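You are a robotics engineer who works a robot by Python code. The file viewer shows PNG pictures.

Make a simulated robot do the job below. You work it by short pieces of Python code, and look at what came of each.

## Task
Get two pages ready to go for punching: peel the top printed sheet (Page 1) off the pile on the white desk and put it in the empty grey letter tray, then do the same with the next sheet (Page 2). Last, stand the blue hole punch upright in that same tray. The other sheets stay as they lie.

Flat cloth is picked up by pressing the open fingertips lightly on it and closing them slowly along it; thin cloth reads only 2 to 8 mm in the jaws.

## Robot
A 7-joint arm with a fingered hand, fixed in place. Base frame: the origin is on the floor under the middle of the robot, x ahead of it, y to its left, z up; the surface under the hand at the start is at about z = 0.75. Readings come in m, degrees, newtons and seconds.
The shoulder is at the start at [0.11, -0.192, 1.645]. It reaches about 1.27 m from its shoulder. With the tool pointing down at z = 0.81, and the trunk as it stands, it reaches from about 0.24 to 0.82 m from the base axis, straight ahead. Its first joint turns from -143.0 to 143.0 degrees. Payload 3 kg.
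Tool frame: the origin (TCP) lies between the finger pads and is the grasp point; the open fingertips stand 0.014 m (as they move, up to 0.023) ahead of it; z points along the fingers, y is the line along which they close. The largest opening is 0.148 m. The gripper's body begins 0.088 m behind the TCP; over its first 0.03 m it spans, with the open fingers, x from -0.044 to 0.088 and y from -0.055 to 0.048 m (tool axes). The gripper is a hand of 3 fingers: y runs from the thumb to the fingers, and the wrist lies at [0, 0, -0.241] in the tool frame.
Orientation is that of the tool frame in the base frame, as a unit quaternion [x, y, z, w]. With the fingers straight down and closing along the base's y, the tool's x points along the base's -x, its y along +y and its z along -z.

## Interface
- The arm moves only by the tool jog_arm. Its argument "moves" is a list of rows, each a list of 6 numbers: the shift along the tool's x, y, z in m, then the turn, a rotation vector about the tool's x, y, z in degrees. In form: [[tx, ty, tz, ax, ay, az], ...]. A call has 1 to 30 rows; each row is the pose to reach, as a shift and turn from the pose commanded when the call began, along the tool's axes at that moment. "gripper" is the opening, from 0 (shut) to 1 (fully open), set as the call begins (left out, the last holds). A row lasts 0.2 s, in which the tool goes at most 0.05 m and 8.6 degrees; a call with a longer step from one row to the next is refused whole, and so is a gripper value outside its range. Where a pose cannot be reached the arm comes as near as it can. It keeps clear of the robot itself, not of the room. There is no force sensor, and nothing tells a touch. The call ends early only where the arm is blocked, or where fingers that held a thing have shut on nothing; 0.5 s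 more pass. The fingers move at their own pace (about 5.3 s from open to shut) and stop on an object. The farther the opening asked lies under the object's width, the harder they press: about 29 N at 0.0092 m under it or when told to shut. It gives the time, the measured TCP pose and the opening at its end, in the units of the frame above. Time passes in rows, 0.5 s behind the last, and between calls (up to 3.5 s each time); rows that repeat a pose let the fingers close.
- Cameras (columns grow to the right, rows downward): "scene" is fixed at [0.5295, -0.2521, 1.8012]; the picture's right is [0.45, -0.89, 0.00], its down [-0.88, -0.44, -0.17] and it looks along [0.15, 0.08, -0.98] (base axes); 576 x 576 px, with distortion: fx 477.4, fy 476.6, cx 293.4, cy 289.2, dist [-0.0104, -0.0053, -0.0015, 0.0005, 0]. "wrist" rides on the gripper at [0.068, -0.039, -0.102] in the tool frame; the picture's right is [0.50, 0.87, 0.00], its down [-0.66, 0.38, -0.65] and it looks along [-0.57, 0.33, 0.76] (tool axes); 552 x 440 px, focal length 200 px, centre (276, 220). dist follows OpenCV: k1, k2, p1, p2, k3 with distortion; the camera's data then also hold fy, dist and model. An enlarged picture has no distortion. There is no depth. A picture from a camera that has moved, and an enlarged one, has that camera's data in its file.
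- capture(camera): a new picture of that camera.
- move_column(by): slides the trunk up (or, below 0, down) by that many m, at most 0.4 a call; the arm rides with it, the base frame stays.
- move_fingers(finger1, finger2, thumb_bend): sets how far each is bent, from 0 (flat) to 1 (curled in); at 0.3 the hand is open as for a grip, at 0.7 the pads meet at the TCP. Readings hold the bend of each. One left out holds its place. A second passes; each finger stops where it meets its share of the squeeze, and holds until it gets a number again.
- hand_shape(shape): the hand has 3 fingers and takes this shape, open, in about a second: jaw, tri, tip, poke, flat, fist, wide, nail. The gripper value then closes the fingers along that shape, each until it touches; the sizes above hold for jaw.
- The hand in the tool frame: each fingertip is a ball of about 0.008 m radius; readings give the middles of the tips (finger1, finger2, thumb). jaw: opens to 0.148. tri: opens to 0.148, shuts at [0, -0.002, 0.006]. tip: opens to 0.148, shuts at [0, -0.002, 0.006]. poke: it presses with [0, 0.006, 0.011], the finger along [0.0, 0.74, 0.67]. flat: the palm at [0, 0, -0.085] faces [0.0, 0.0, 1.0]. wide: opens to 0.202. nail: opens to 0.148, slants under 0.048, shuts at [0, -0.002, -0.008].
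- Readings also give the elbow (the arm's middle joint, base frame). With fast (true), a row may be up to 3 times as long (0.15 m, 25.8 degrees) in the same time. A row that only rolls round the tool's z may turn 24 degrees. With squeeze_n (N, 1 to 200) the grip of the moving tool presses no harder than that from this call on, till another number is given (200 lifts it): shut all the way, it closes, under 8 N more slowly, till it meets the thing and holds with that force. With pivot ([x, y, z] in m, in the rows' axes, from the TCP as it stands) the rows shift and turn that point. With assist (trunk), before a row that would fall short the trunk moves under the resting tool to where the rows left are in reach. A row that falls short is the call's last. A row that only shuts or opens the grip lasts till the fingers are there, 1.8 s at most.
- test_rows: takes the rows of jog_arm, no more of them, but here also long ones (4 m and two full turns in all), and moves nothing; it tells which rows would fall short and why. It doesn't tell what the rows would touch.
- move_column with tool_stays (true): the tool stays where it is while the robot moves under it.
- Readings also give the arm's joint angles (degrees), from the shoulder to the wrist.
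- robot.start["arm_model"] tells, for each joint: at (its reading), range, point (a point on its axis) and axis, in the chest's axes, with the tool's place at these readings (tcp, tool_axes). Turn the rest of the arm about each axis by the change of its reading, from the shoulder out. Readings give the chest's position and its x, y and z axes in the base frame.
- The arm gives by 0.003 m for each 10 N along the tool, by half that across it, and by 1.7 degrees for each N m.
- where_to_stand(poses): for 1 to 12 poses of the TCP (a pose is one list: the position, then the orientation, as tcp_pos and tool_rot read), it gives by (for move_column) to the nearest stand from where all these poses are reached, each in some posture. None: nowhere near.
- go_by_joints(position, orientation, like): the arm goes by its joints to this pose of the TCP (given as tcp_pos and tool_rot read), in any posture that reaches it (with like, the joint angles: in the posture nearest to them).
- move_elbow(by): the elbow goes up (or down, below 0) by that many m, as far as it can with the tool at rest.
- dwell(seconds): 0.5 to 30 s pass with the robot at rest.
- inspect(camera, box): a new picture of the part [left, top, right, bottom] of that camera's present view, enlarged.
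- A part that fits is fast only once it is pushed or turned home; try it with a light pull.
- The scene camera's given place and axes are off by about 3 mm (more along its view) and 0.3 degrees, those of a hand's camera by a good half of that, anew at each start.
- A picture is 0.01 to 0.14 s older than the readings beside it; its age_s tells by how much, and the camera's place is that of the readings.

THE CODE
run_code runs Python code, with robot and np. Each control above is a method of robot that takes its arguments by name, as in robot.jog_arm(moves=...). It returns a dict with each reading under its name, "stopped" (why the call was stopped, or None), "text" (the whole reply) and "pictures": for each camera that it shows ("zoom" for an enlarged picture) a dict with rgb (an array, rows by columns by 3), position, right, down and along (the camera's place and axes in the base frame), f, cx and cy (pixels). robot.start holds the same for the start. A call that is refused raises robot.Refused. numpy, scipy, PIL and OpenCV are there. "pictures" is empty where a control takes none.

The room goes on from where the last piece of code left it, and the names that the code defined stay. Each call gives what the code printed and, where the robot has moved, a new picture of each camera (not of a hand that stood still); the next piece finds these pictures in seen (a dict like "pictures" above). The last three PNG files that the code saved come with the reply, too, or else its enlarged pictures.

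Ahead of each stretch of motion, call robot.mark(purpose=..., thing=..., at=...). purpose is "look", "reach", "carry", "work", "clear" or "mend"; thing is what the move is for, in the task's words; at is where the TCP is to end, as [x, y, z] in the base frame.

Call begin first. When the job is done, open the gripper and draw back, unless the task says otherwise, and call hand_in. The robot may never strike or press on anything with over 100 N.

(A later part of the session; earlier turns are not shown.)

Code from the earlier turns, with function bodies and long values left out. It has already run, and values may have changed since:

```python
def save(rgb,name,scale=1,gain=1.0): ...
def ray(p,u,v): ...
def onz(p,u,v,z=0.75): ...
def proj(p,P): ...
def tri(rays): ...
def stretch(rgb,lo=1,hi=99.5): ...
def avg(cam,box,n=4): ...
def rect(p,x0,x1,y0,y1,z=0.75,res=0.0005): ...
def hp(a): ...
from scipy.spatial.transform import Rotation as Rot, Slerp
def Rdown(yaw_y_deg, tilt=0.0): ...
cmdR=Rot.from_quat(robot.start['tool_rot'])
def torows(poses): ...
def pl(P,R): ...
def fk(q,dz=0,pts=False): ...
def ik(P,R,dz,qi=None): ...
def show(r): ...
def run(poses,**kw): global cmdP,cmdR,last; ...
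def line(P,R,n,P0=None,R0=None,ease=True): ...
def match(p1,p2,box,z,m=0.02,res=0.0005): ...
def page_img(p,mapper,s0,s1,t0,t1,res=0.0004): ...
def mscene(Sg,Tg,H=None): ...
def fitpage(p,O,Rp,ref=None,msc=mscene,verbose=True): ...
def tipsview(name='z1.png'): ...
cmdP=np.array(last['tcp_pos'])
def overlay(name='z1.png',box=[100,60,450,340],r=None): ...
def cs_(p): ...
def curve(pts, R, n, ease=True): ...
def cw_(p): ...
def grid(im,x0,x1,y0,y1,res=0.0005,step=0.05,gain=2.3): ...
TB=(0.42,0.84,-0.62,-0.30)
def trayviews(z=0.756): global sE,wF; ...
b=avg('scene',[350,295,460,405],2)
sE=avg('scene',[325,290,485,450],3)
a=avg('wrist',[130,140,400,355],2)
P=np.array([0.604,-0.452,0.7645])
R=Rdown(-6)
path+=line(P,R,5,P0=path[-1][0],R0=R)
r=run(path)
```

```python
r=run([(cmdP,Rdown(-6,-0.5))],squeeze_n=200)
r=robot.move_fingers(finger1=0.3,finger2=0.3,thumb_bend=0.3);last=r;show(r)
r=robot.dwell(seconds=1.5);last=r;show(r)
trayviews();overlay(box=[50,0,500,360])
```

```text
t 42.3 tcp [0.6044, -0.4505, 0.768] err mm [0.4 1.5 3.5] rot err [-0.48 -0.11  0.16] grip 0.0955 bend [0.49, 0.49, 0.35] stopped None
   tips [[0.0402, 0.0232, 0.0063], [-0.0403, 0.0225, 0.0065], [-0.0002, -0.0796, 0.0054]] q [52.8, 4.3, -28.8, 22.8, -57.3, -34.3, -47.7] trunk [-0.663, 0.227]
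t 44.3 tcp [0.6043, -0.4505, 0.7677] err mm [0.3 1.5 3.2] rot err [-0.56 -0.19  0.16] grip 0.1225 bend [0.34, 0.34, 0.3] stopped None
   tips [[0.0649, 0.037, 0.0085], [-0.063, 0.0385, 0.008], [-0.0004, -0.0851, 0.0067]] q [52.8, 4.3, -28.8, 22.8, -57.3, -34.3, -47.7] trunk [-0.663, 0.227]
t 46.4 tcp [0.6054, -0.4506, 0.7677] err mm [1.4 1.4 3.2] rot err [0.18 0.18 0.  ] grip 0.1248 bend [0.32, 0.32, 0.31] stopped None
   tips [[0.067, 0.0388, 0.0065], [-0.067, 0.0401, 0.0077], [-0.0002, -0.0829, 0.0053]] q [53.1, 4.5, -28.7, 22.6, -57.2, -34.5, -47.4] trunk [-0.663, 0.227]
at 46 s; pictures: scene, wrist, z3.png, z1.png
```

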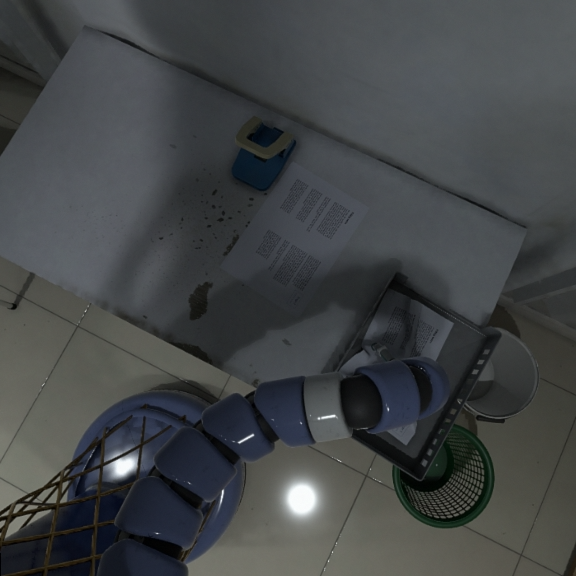

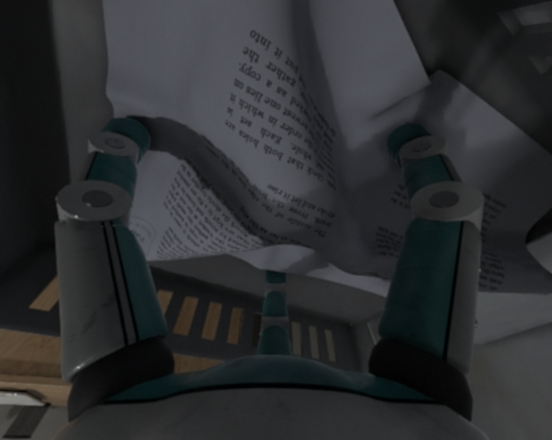

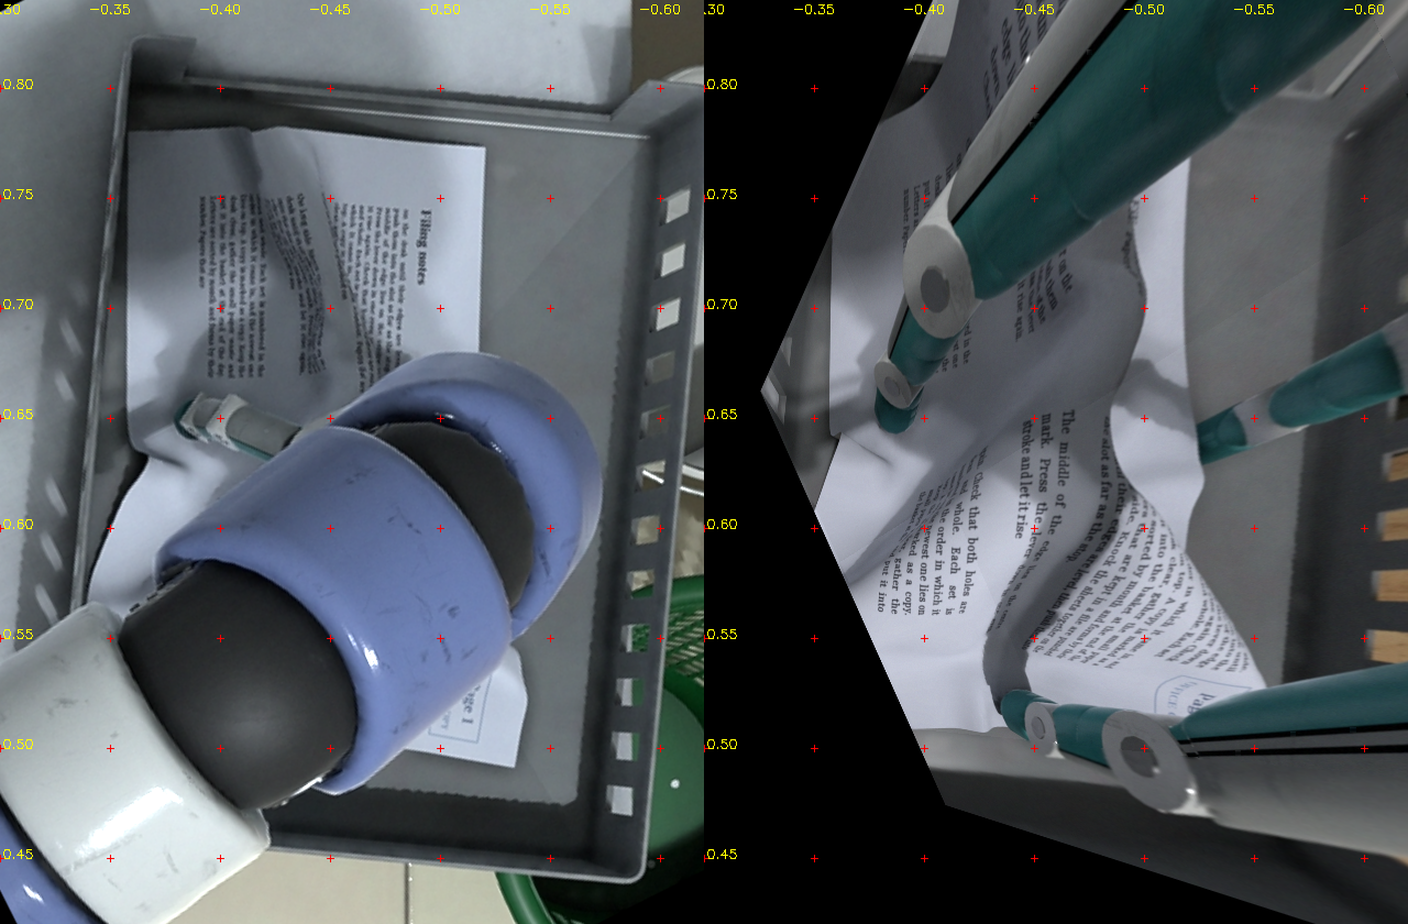

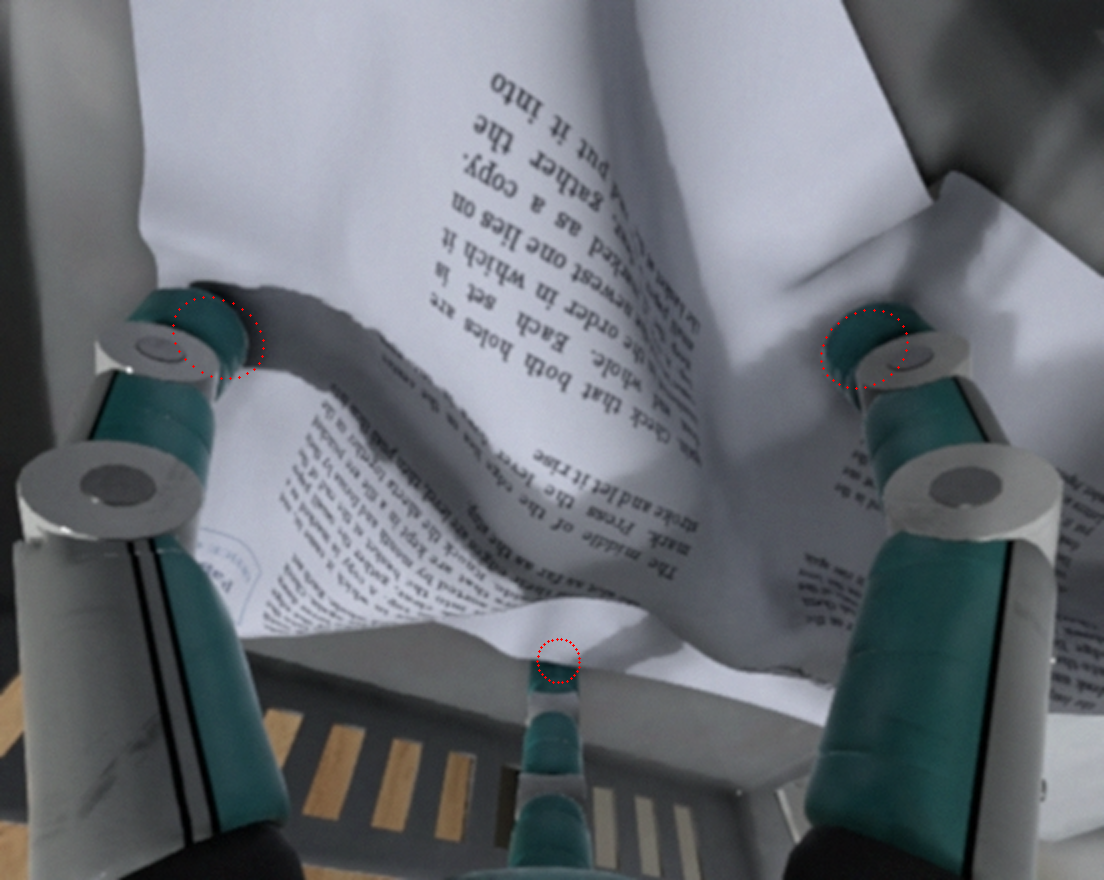

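```python
a=avg('wrist',[220,180,400,320],2);save(a['rgb'],'z1.png',2,3.5)
a=avg('wrist',[412,180,552,320],2);save(a['rgb'],'z2.png',1.8,3.5)
b=avg('scene',[365,280,460,375],3);save(b['rgb'],'z3.png',1.8,2.6)
```

```text
at 46 s; pictures: z1.png, z2.png, z3.png
```

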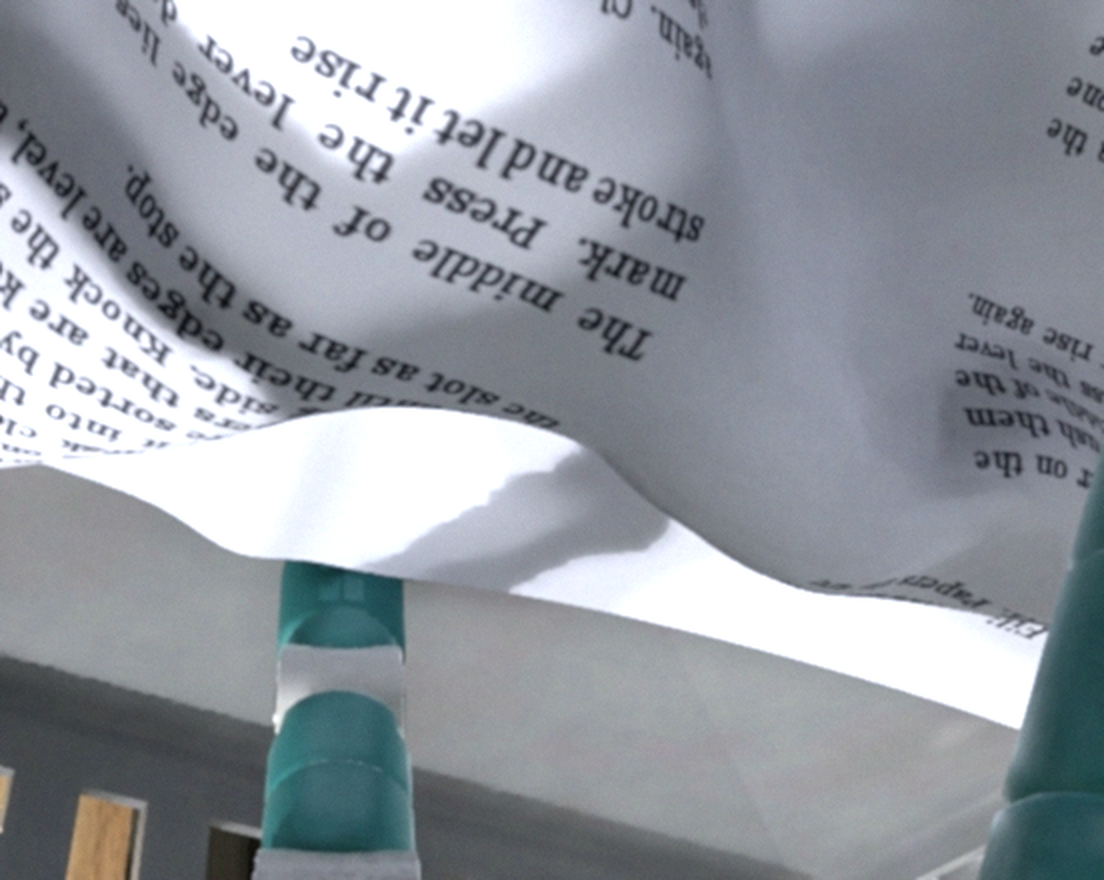

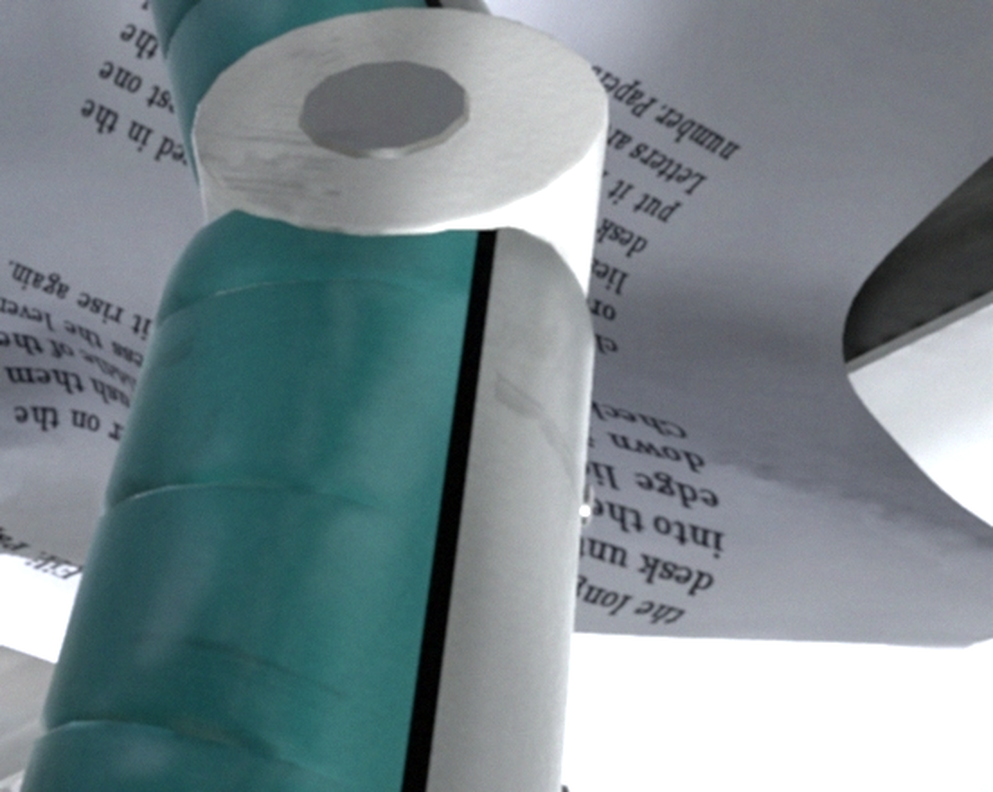

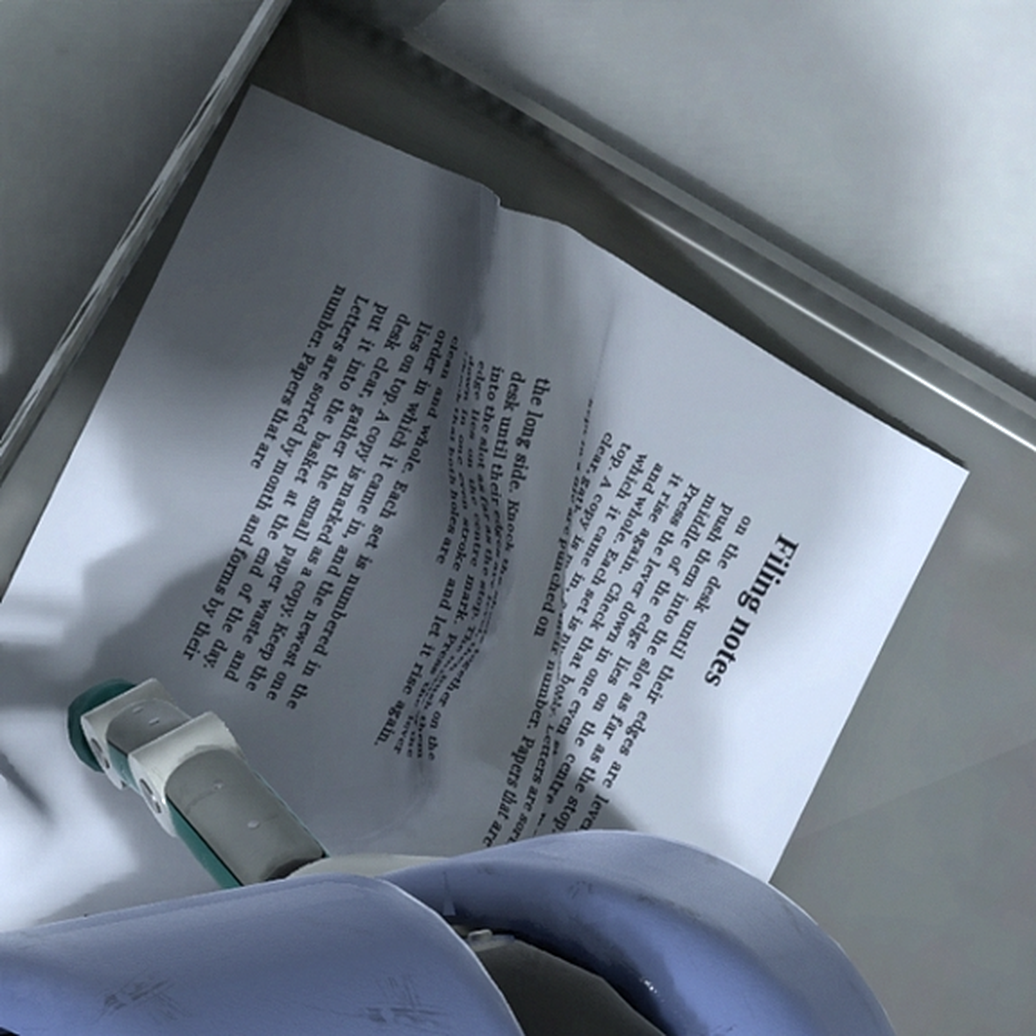

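```python
robot.mark(purpose='mend',thing='top printed sheet (Page 1)',at=[0.586,-0.459,0.767])
r=run(line(cmdP+[0,-0.002,0.022],Rdown(-6),3))
R=Rdown(-8);P=np.array([0.597,-0.441,0.7615])
path=line([0.597,-0.441,0.797],R,11)
path+=line(P,R,7,P0=path[-1][0],R0=R)
r=run(path,gripper=0.40)
print(np.array(last['tcp_pos'])+Rot.from_quat(last['tool_rot']).apply(last['fingertips']))
trayviews();overlay(box=[50,0,500,360])
```

```text
t 47.5 tcp [0.6034, -0.4535, 0.7841] err mm [-0.6  0.5 -2.4] rot err [-0.32  0.18 -0.16] grip 0.1263 bend [0.3, 0.3, 0.31] stopped None
   tips [[0.07, 0.0408, 0.0061], [-0.0713, 0.0411, 0.0059], [0.0, -0.0815, 0.006]] q [51.2, 4.8, -28.7, 23.5, -57.9, -35.4, -48.7] trunk [-0.663, 0.227]
t 51.9 tcp [0.5972, -0.4405, 0.7674] err mm [0.2 0.5 5.9] rot err [-0.24  0.1   0.19] grip 0.0801 bend [0.48, 0.49, 0.48] stopped None
   tips [[0.0421, 0.0233, 0.0046], [-0.0412, 0.0226, 0.0051], [-0.0006, -0.049, 0.0068]] q [51.9, 4.0, -29.2, 23.2, -58.6, -34.4, -46.1] trunk [-0.663, 0.227]
[[ 0.6263 -0.4021  0.763 ]
 [ 0.6137 -0.4845  0.7623]
 [ 0.5486 -0.4341  0.7604]]
at 52 s; pictures: scene, wrist, z3.png, z1.png
```

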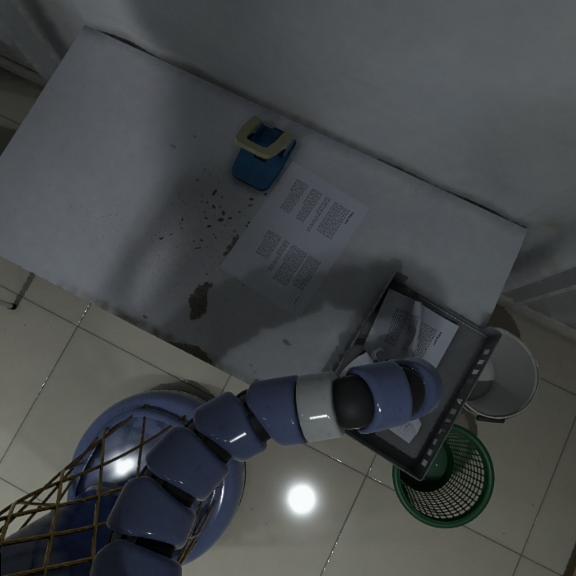

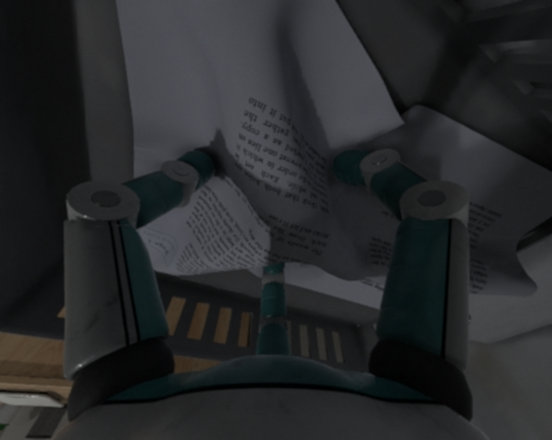

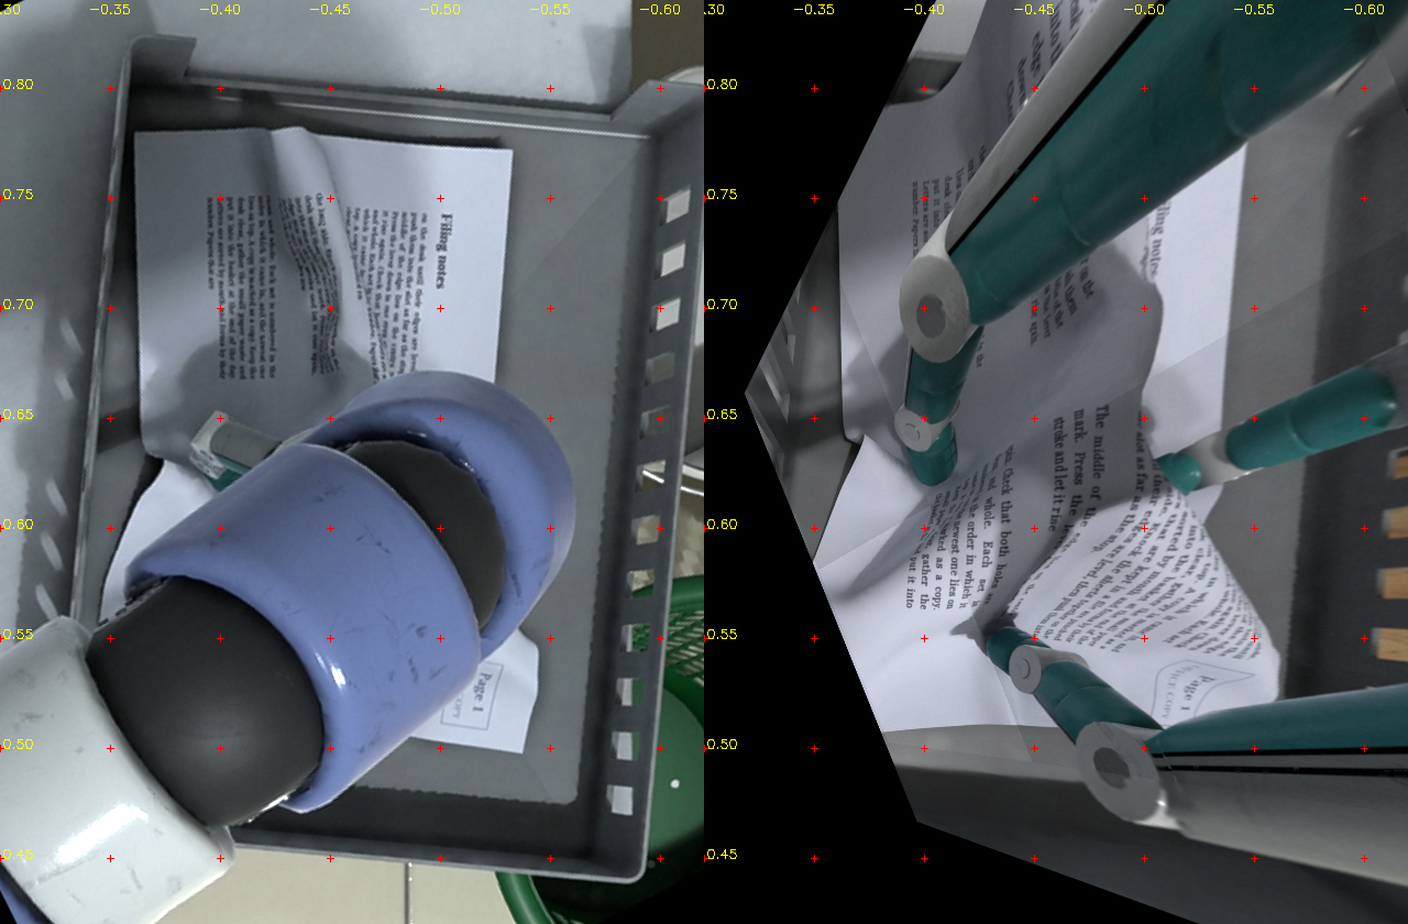

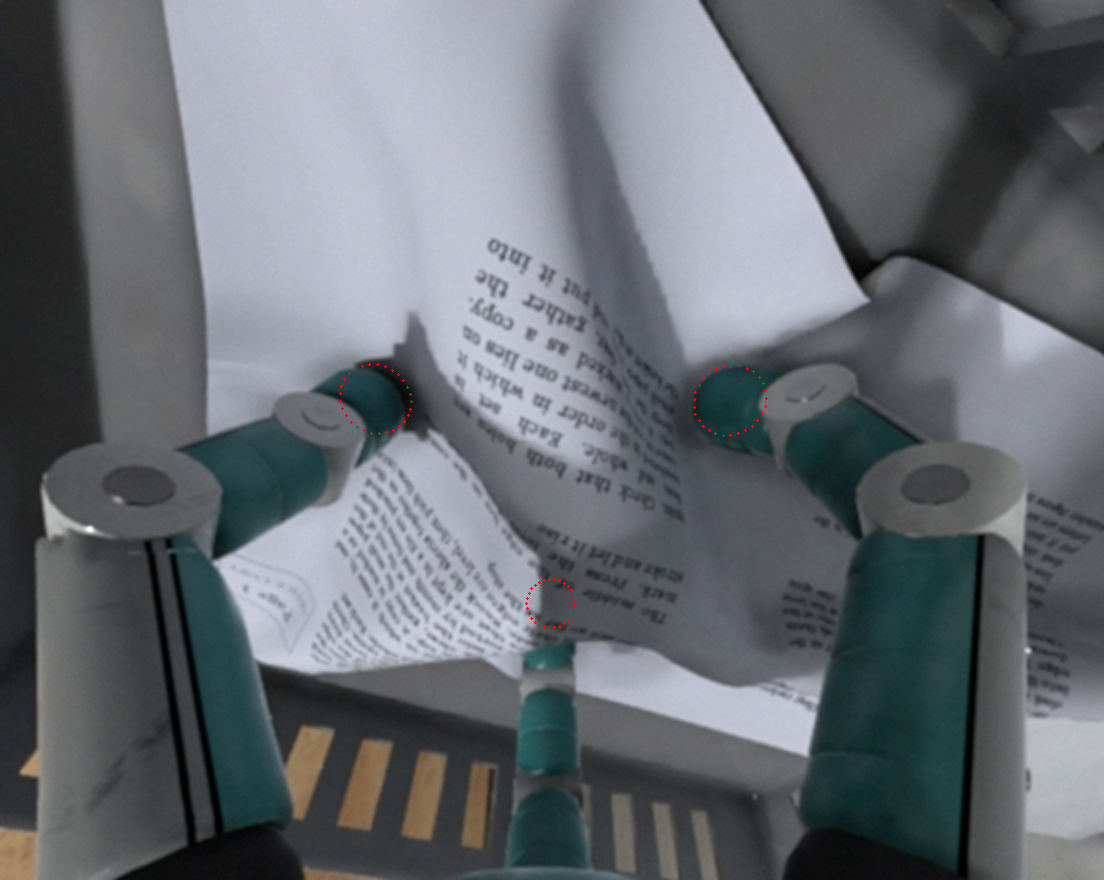

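```python
path=line([0.586,-0.459,0.7615],Rdown(-8),9,ease=False);path+=[path[-1]]*3
r=run(path,gripper=0.76)
print(np.array(last['tcp_pos'])+Rot.from_quat(last['tool_rot']).apply(last['fingertips']))
trayviews();overlay(box=[50,0,500,360])
```

```text
t 54.7 tcp [0.586, -0.4566, 0.7673] err mm [0.  2.4 5.8] rot err [0.91 0.18 0.28] grip 0.1376 bend [0.26, 0.26, 0.42] stopped None
   tips [[0.0758, 0.0443, 0.0034], [-0.0753, 0.0425, 0.003], [0.0002, -0.0442, 0.0031]] q [53.0, 4.3, -28.2, 23.1, -57.5, -35.0, -47.0] trunk [-0.663, 0.227]
[[ 0.6407 -0.3879  0.7634]
 [ 0.6172 -0.5372  0.7634]
 [ 0.5422 -0.45    0.7649]]
at 55 s; pictures: scene, wrist, z3.png, z1.png
```

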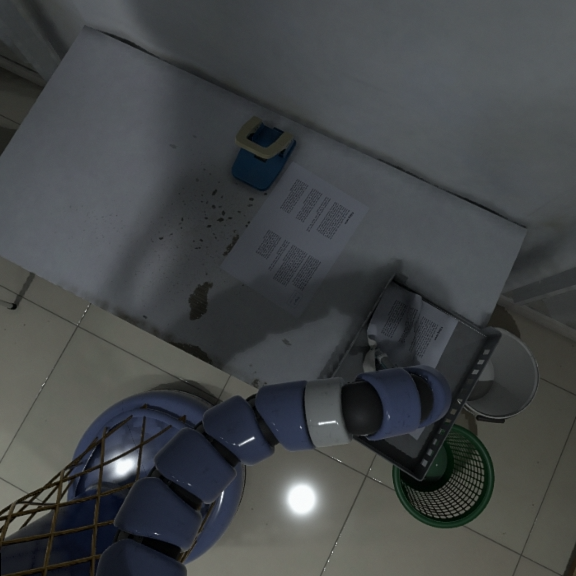

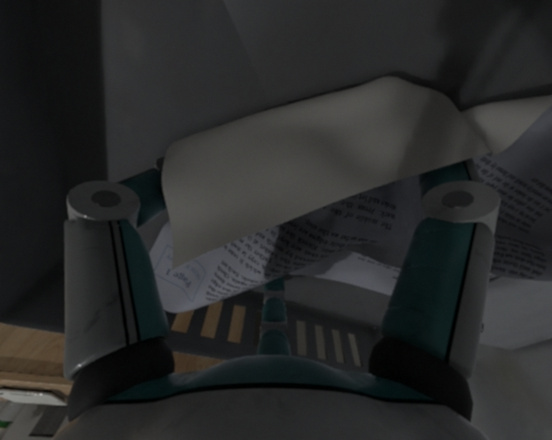

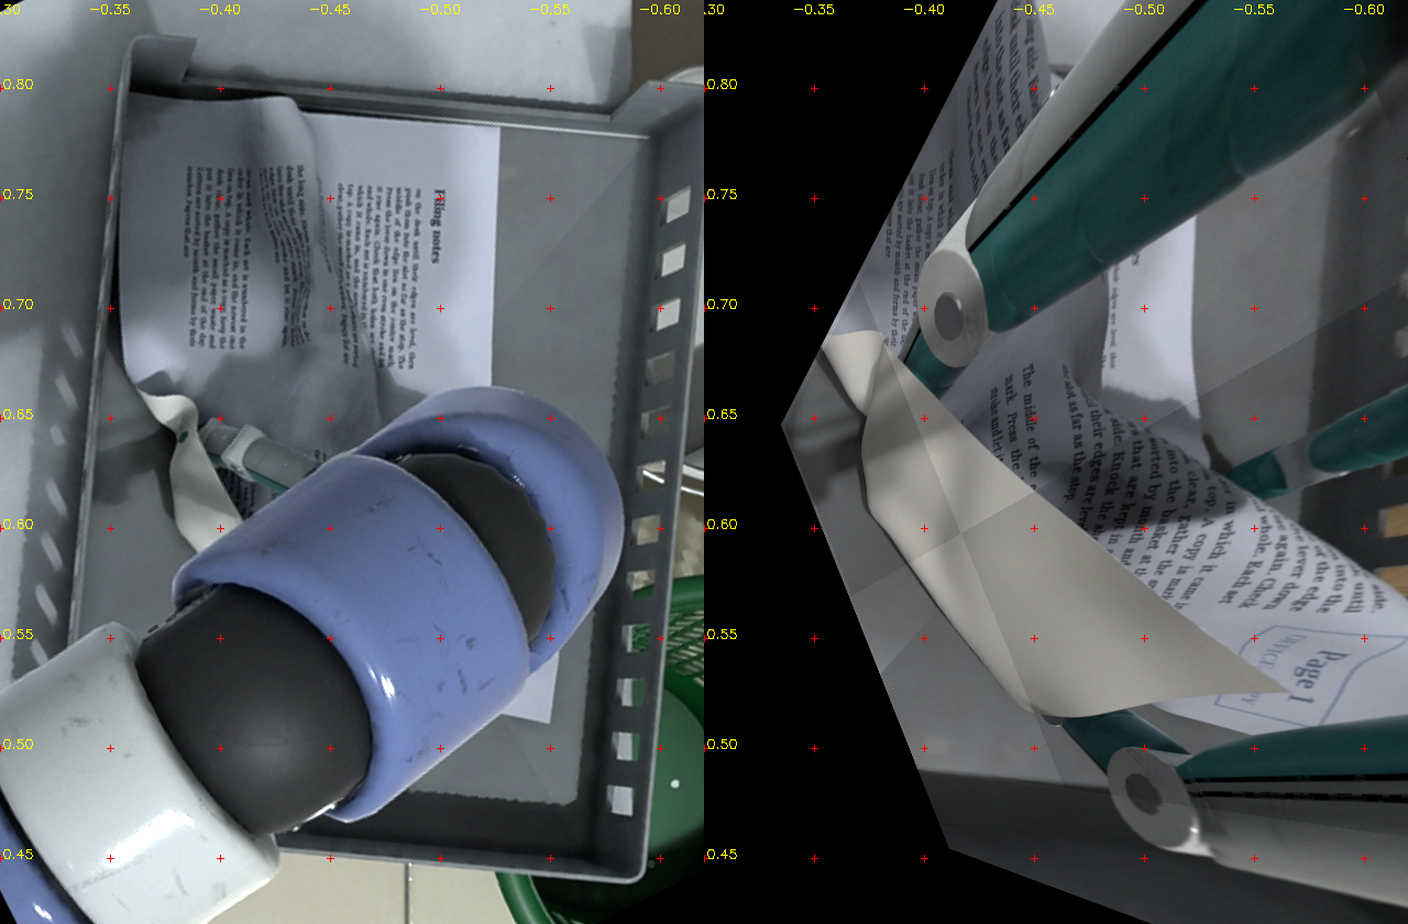

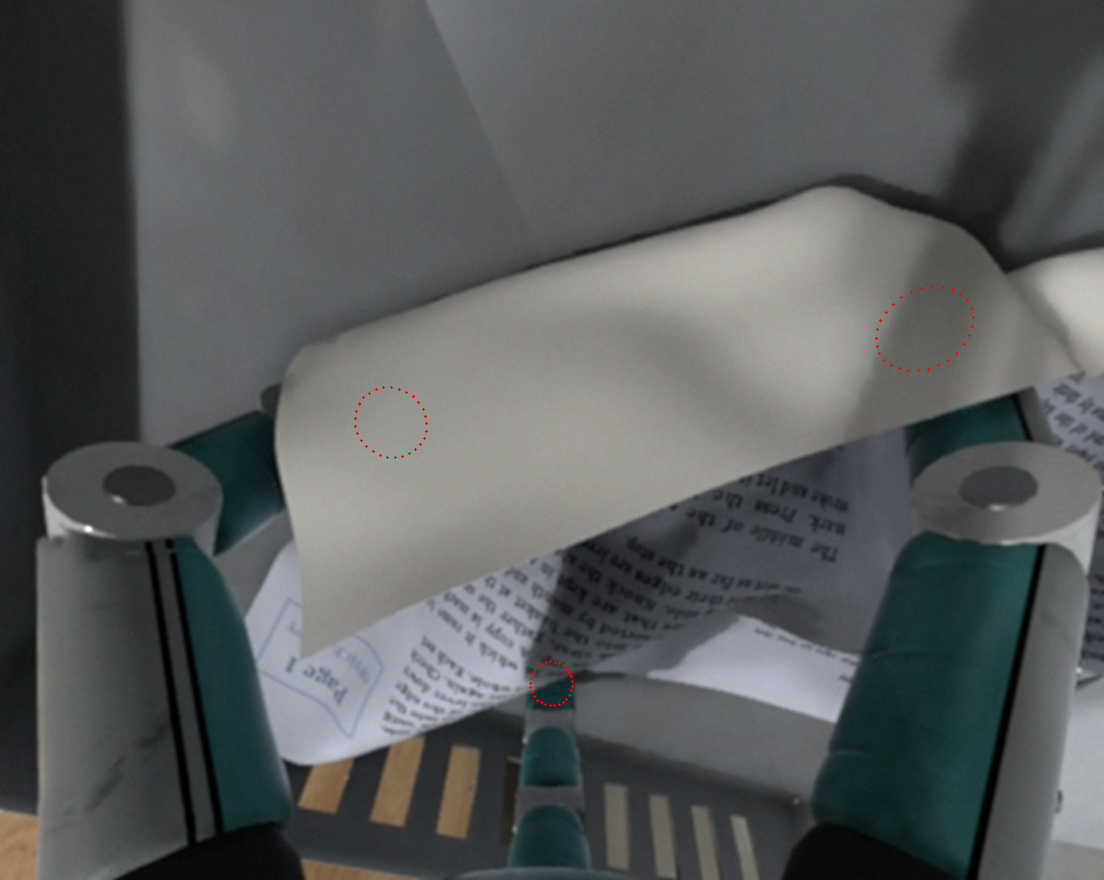

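```python
b=avg('scene',[345,315,425,395],2);save(b['rgb'],'z2.png',1.6,2.6)
r=run(line(cmdP+[0,0,0.04],cmdR,6,ease=False),gripper=0.6)
print(np.array(last['tcp_pos'])+Rot.from_quat(last['tool_rot']).apply(last['fingertips']))
trayviews();overlay(box=[50,0,500,360])
```

```text
t 56.5 tcp [0.5884, -0.4583, 0.801] err mm [ 2.4  0.7 -0.5] rot err [0.   0.   0.03] grip 0.0194 bend [0.57, 0.57, 0.72] stopped None
   tips [[0.0277, 0.018, 0.0052], [-0.0279, 0.017, 0.005], [-0.0009, 0.0009, 0.0054]] q [48.8, 4.8, -28.3, 25.0, -59.2, -36.6, -49.7] trunk [-0.663, 0.227]
[[ 0.6101 -0.4334  0.7958]
 [ 0.6013 -0.4883  0.796 ]
 [ 0.5892 -0.4593  0.7956]]
at 58 s; pictures: scene, wrist, z2.png, z3.png, z1.png
```

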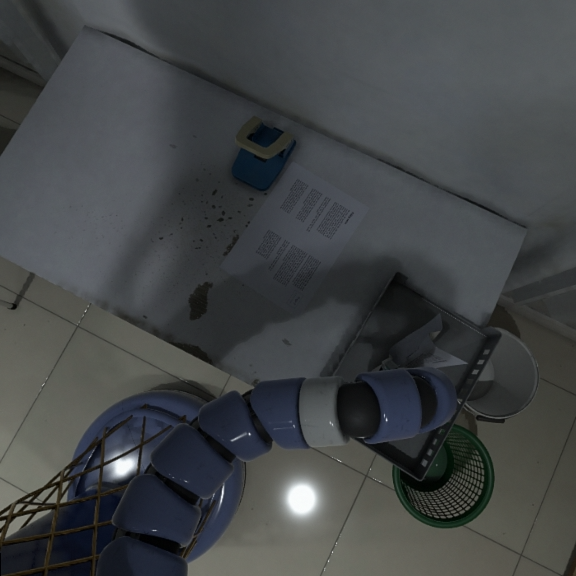

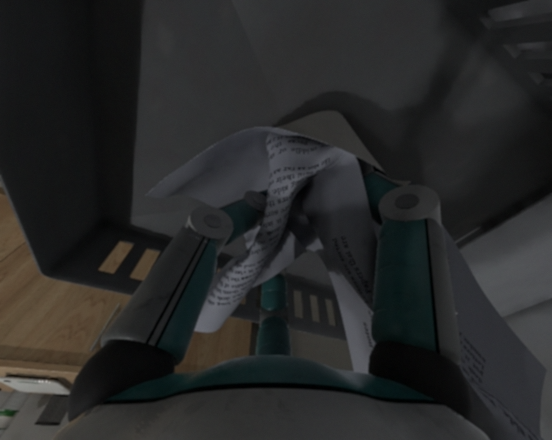

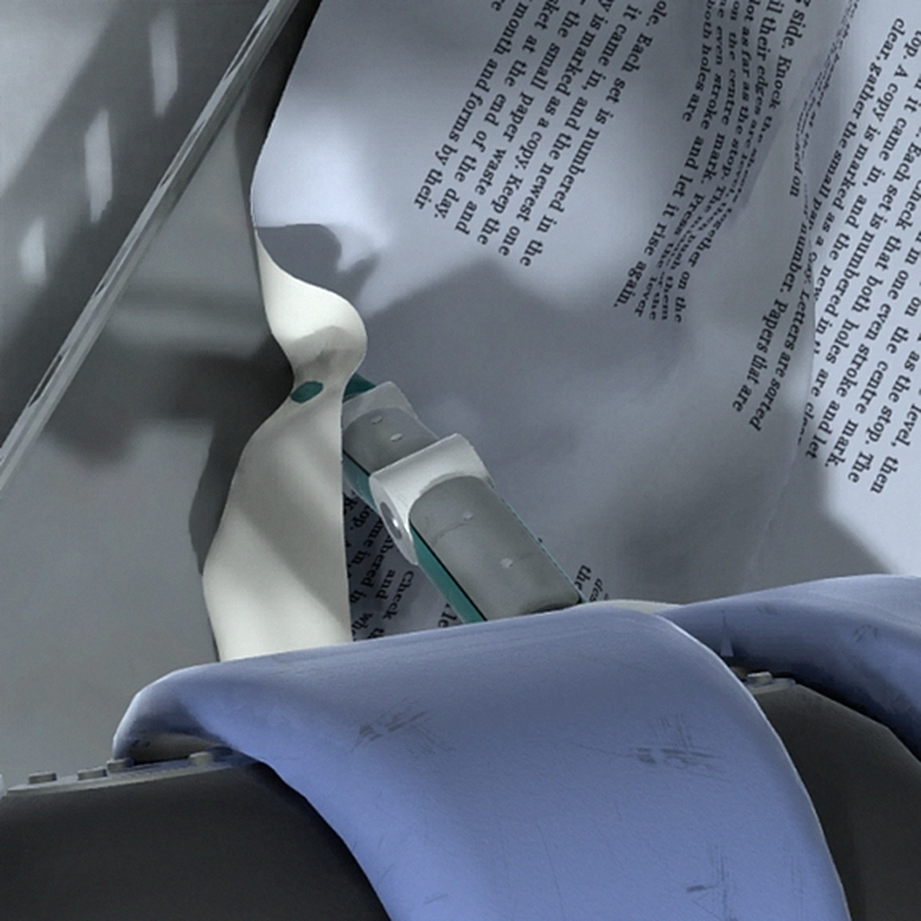

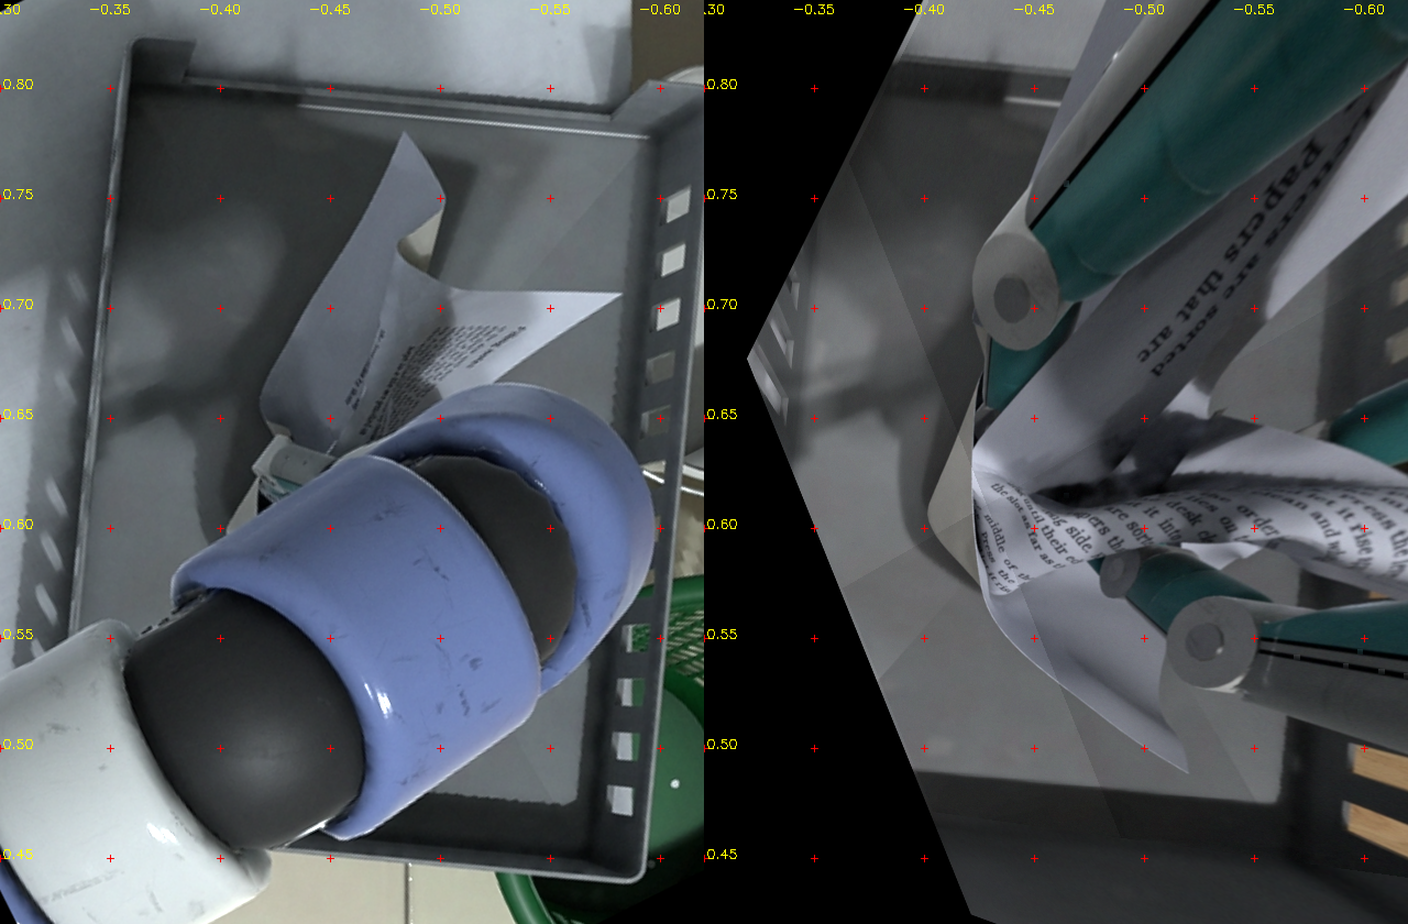

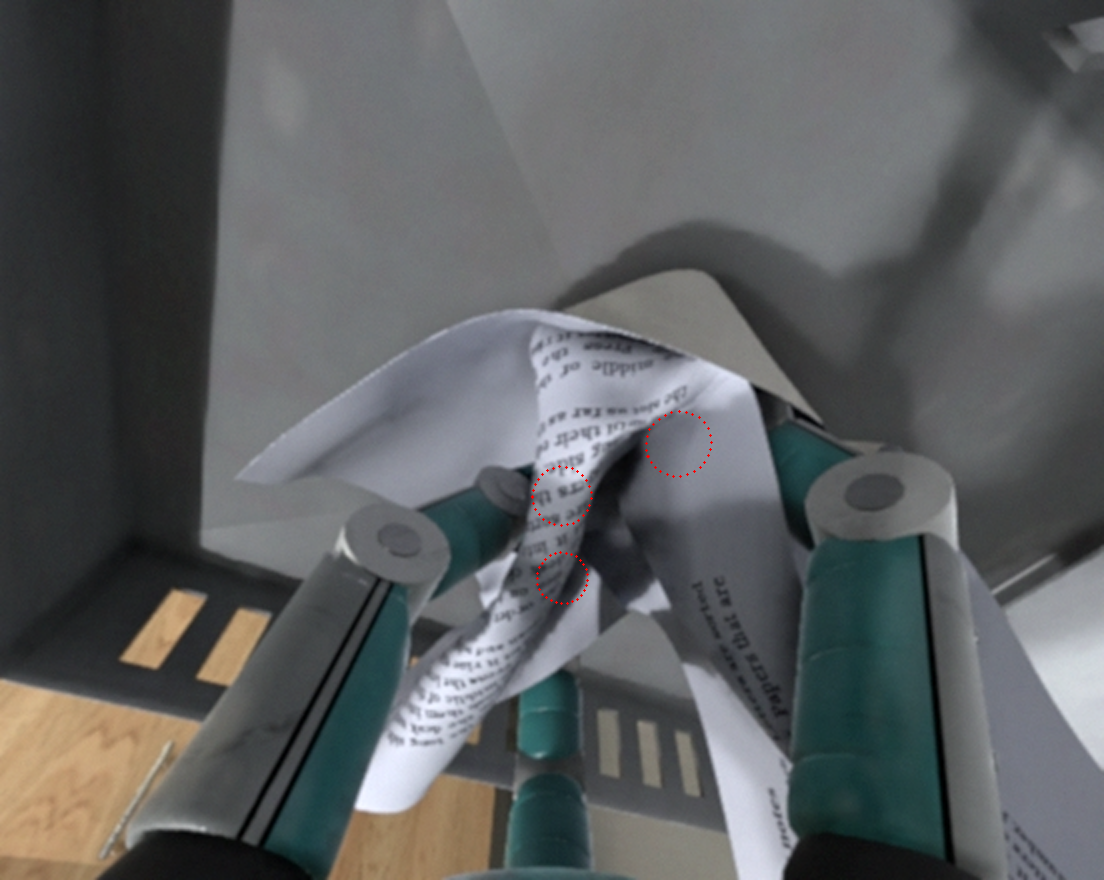

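```python
robot.mark(purpose='mend',thing='top printed sheet (Page 1)',at=[0.592,-0.455,0.775])
r=robot.move_fingers(finger1=0.43,finger2=0.3,thumb_bend=0.43);last=r;show(r)
save(robot.capture(camera='wrist')['pictures']['wrist']['rgb'],'z2.png',2,2.5)
r=run(line([0.592,-0.455,0.778],cmdR,7))
print(np.array(last['tcp_pos'])+Rot.from_quat(last['tool_rot']).apply(last['fingertips']))
trayviews();overlay(box=[50,0,500,360])
```

```text
t 59.0 tcp [0.5884, -0.4582, 0.8008] err mm [ 2.4  0.8 -0.7] rot err [0.09 0.08 0.03] grip 0.0842 bend [0.43, 0.31, 0.43] stopped None
   tips [[0.0497, 0.0288, 0.0061], [-0.0694, 0.04, 0.0064], [-0.0005, -0.0568, 0.0058]] q [48.8, 4.8, -28.3, 25.0, -59.2, -36.6, -49.7] trunk [-0.663, 0.227]
t 61.3 tcp [0.5931, -0.4544, 0.7785] err mm [1.1 0.6 0.5] rot err [0.09 0.08 0.03] grip 0.0845 bend [0.43, 0.3, 0.42] stopped None
   tips [[0.0497, 0.0288, 0.0061], [-0.0713, 0.0412, 0.0055], [-0.0001, -0.058, 0.0061]] q [51.8, 4.3, -28.7, 23.6, -58.3, -35.2, -47.7] trunk [-0.663, 0.227]
[[ 0.6285 -0.4092  0.7724]
 [ 0.6239 -0.5307  0.7728]
 [ 0.5356 -0.4464  0.7725]]
at 61 s; pictures: scene, wrist, z2.png, z3.png, z1.png
```

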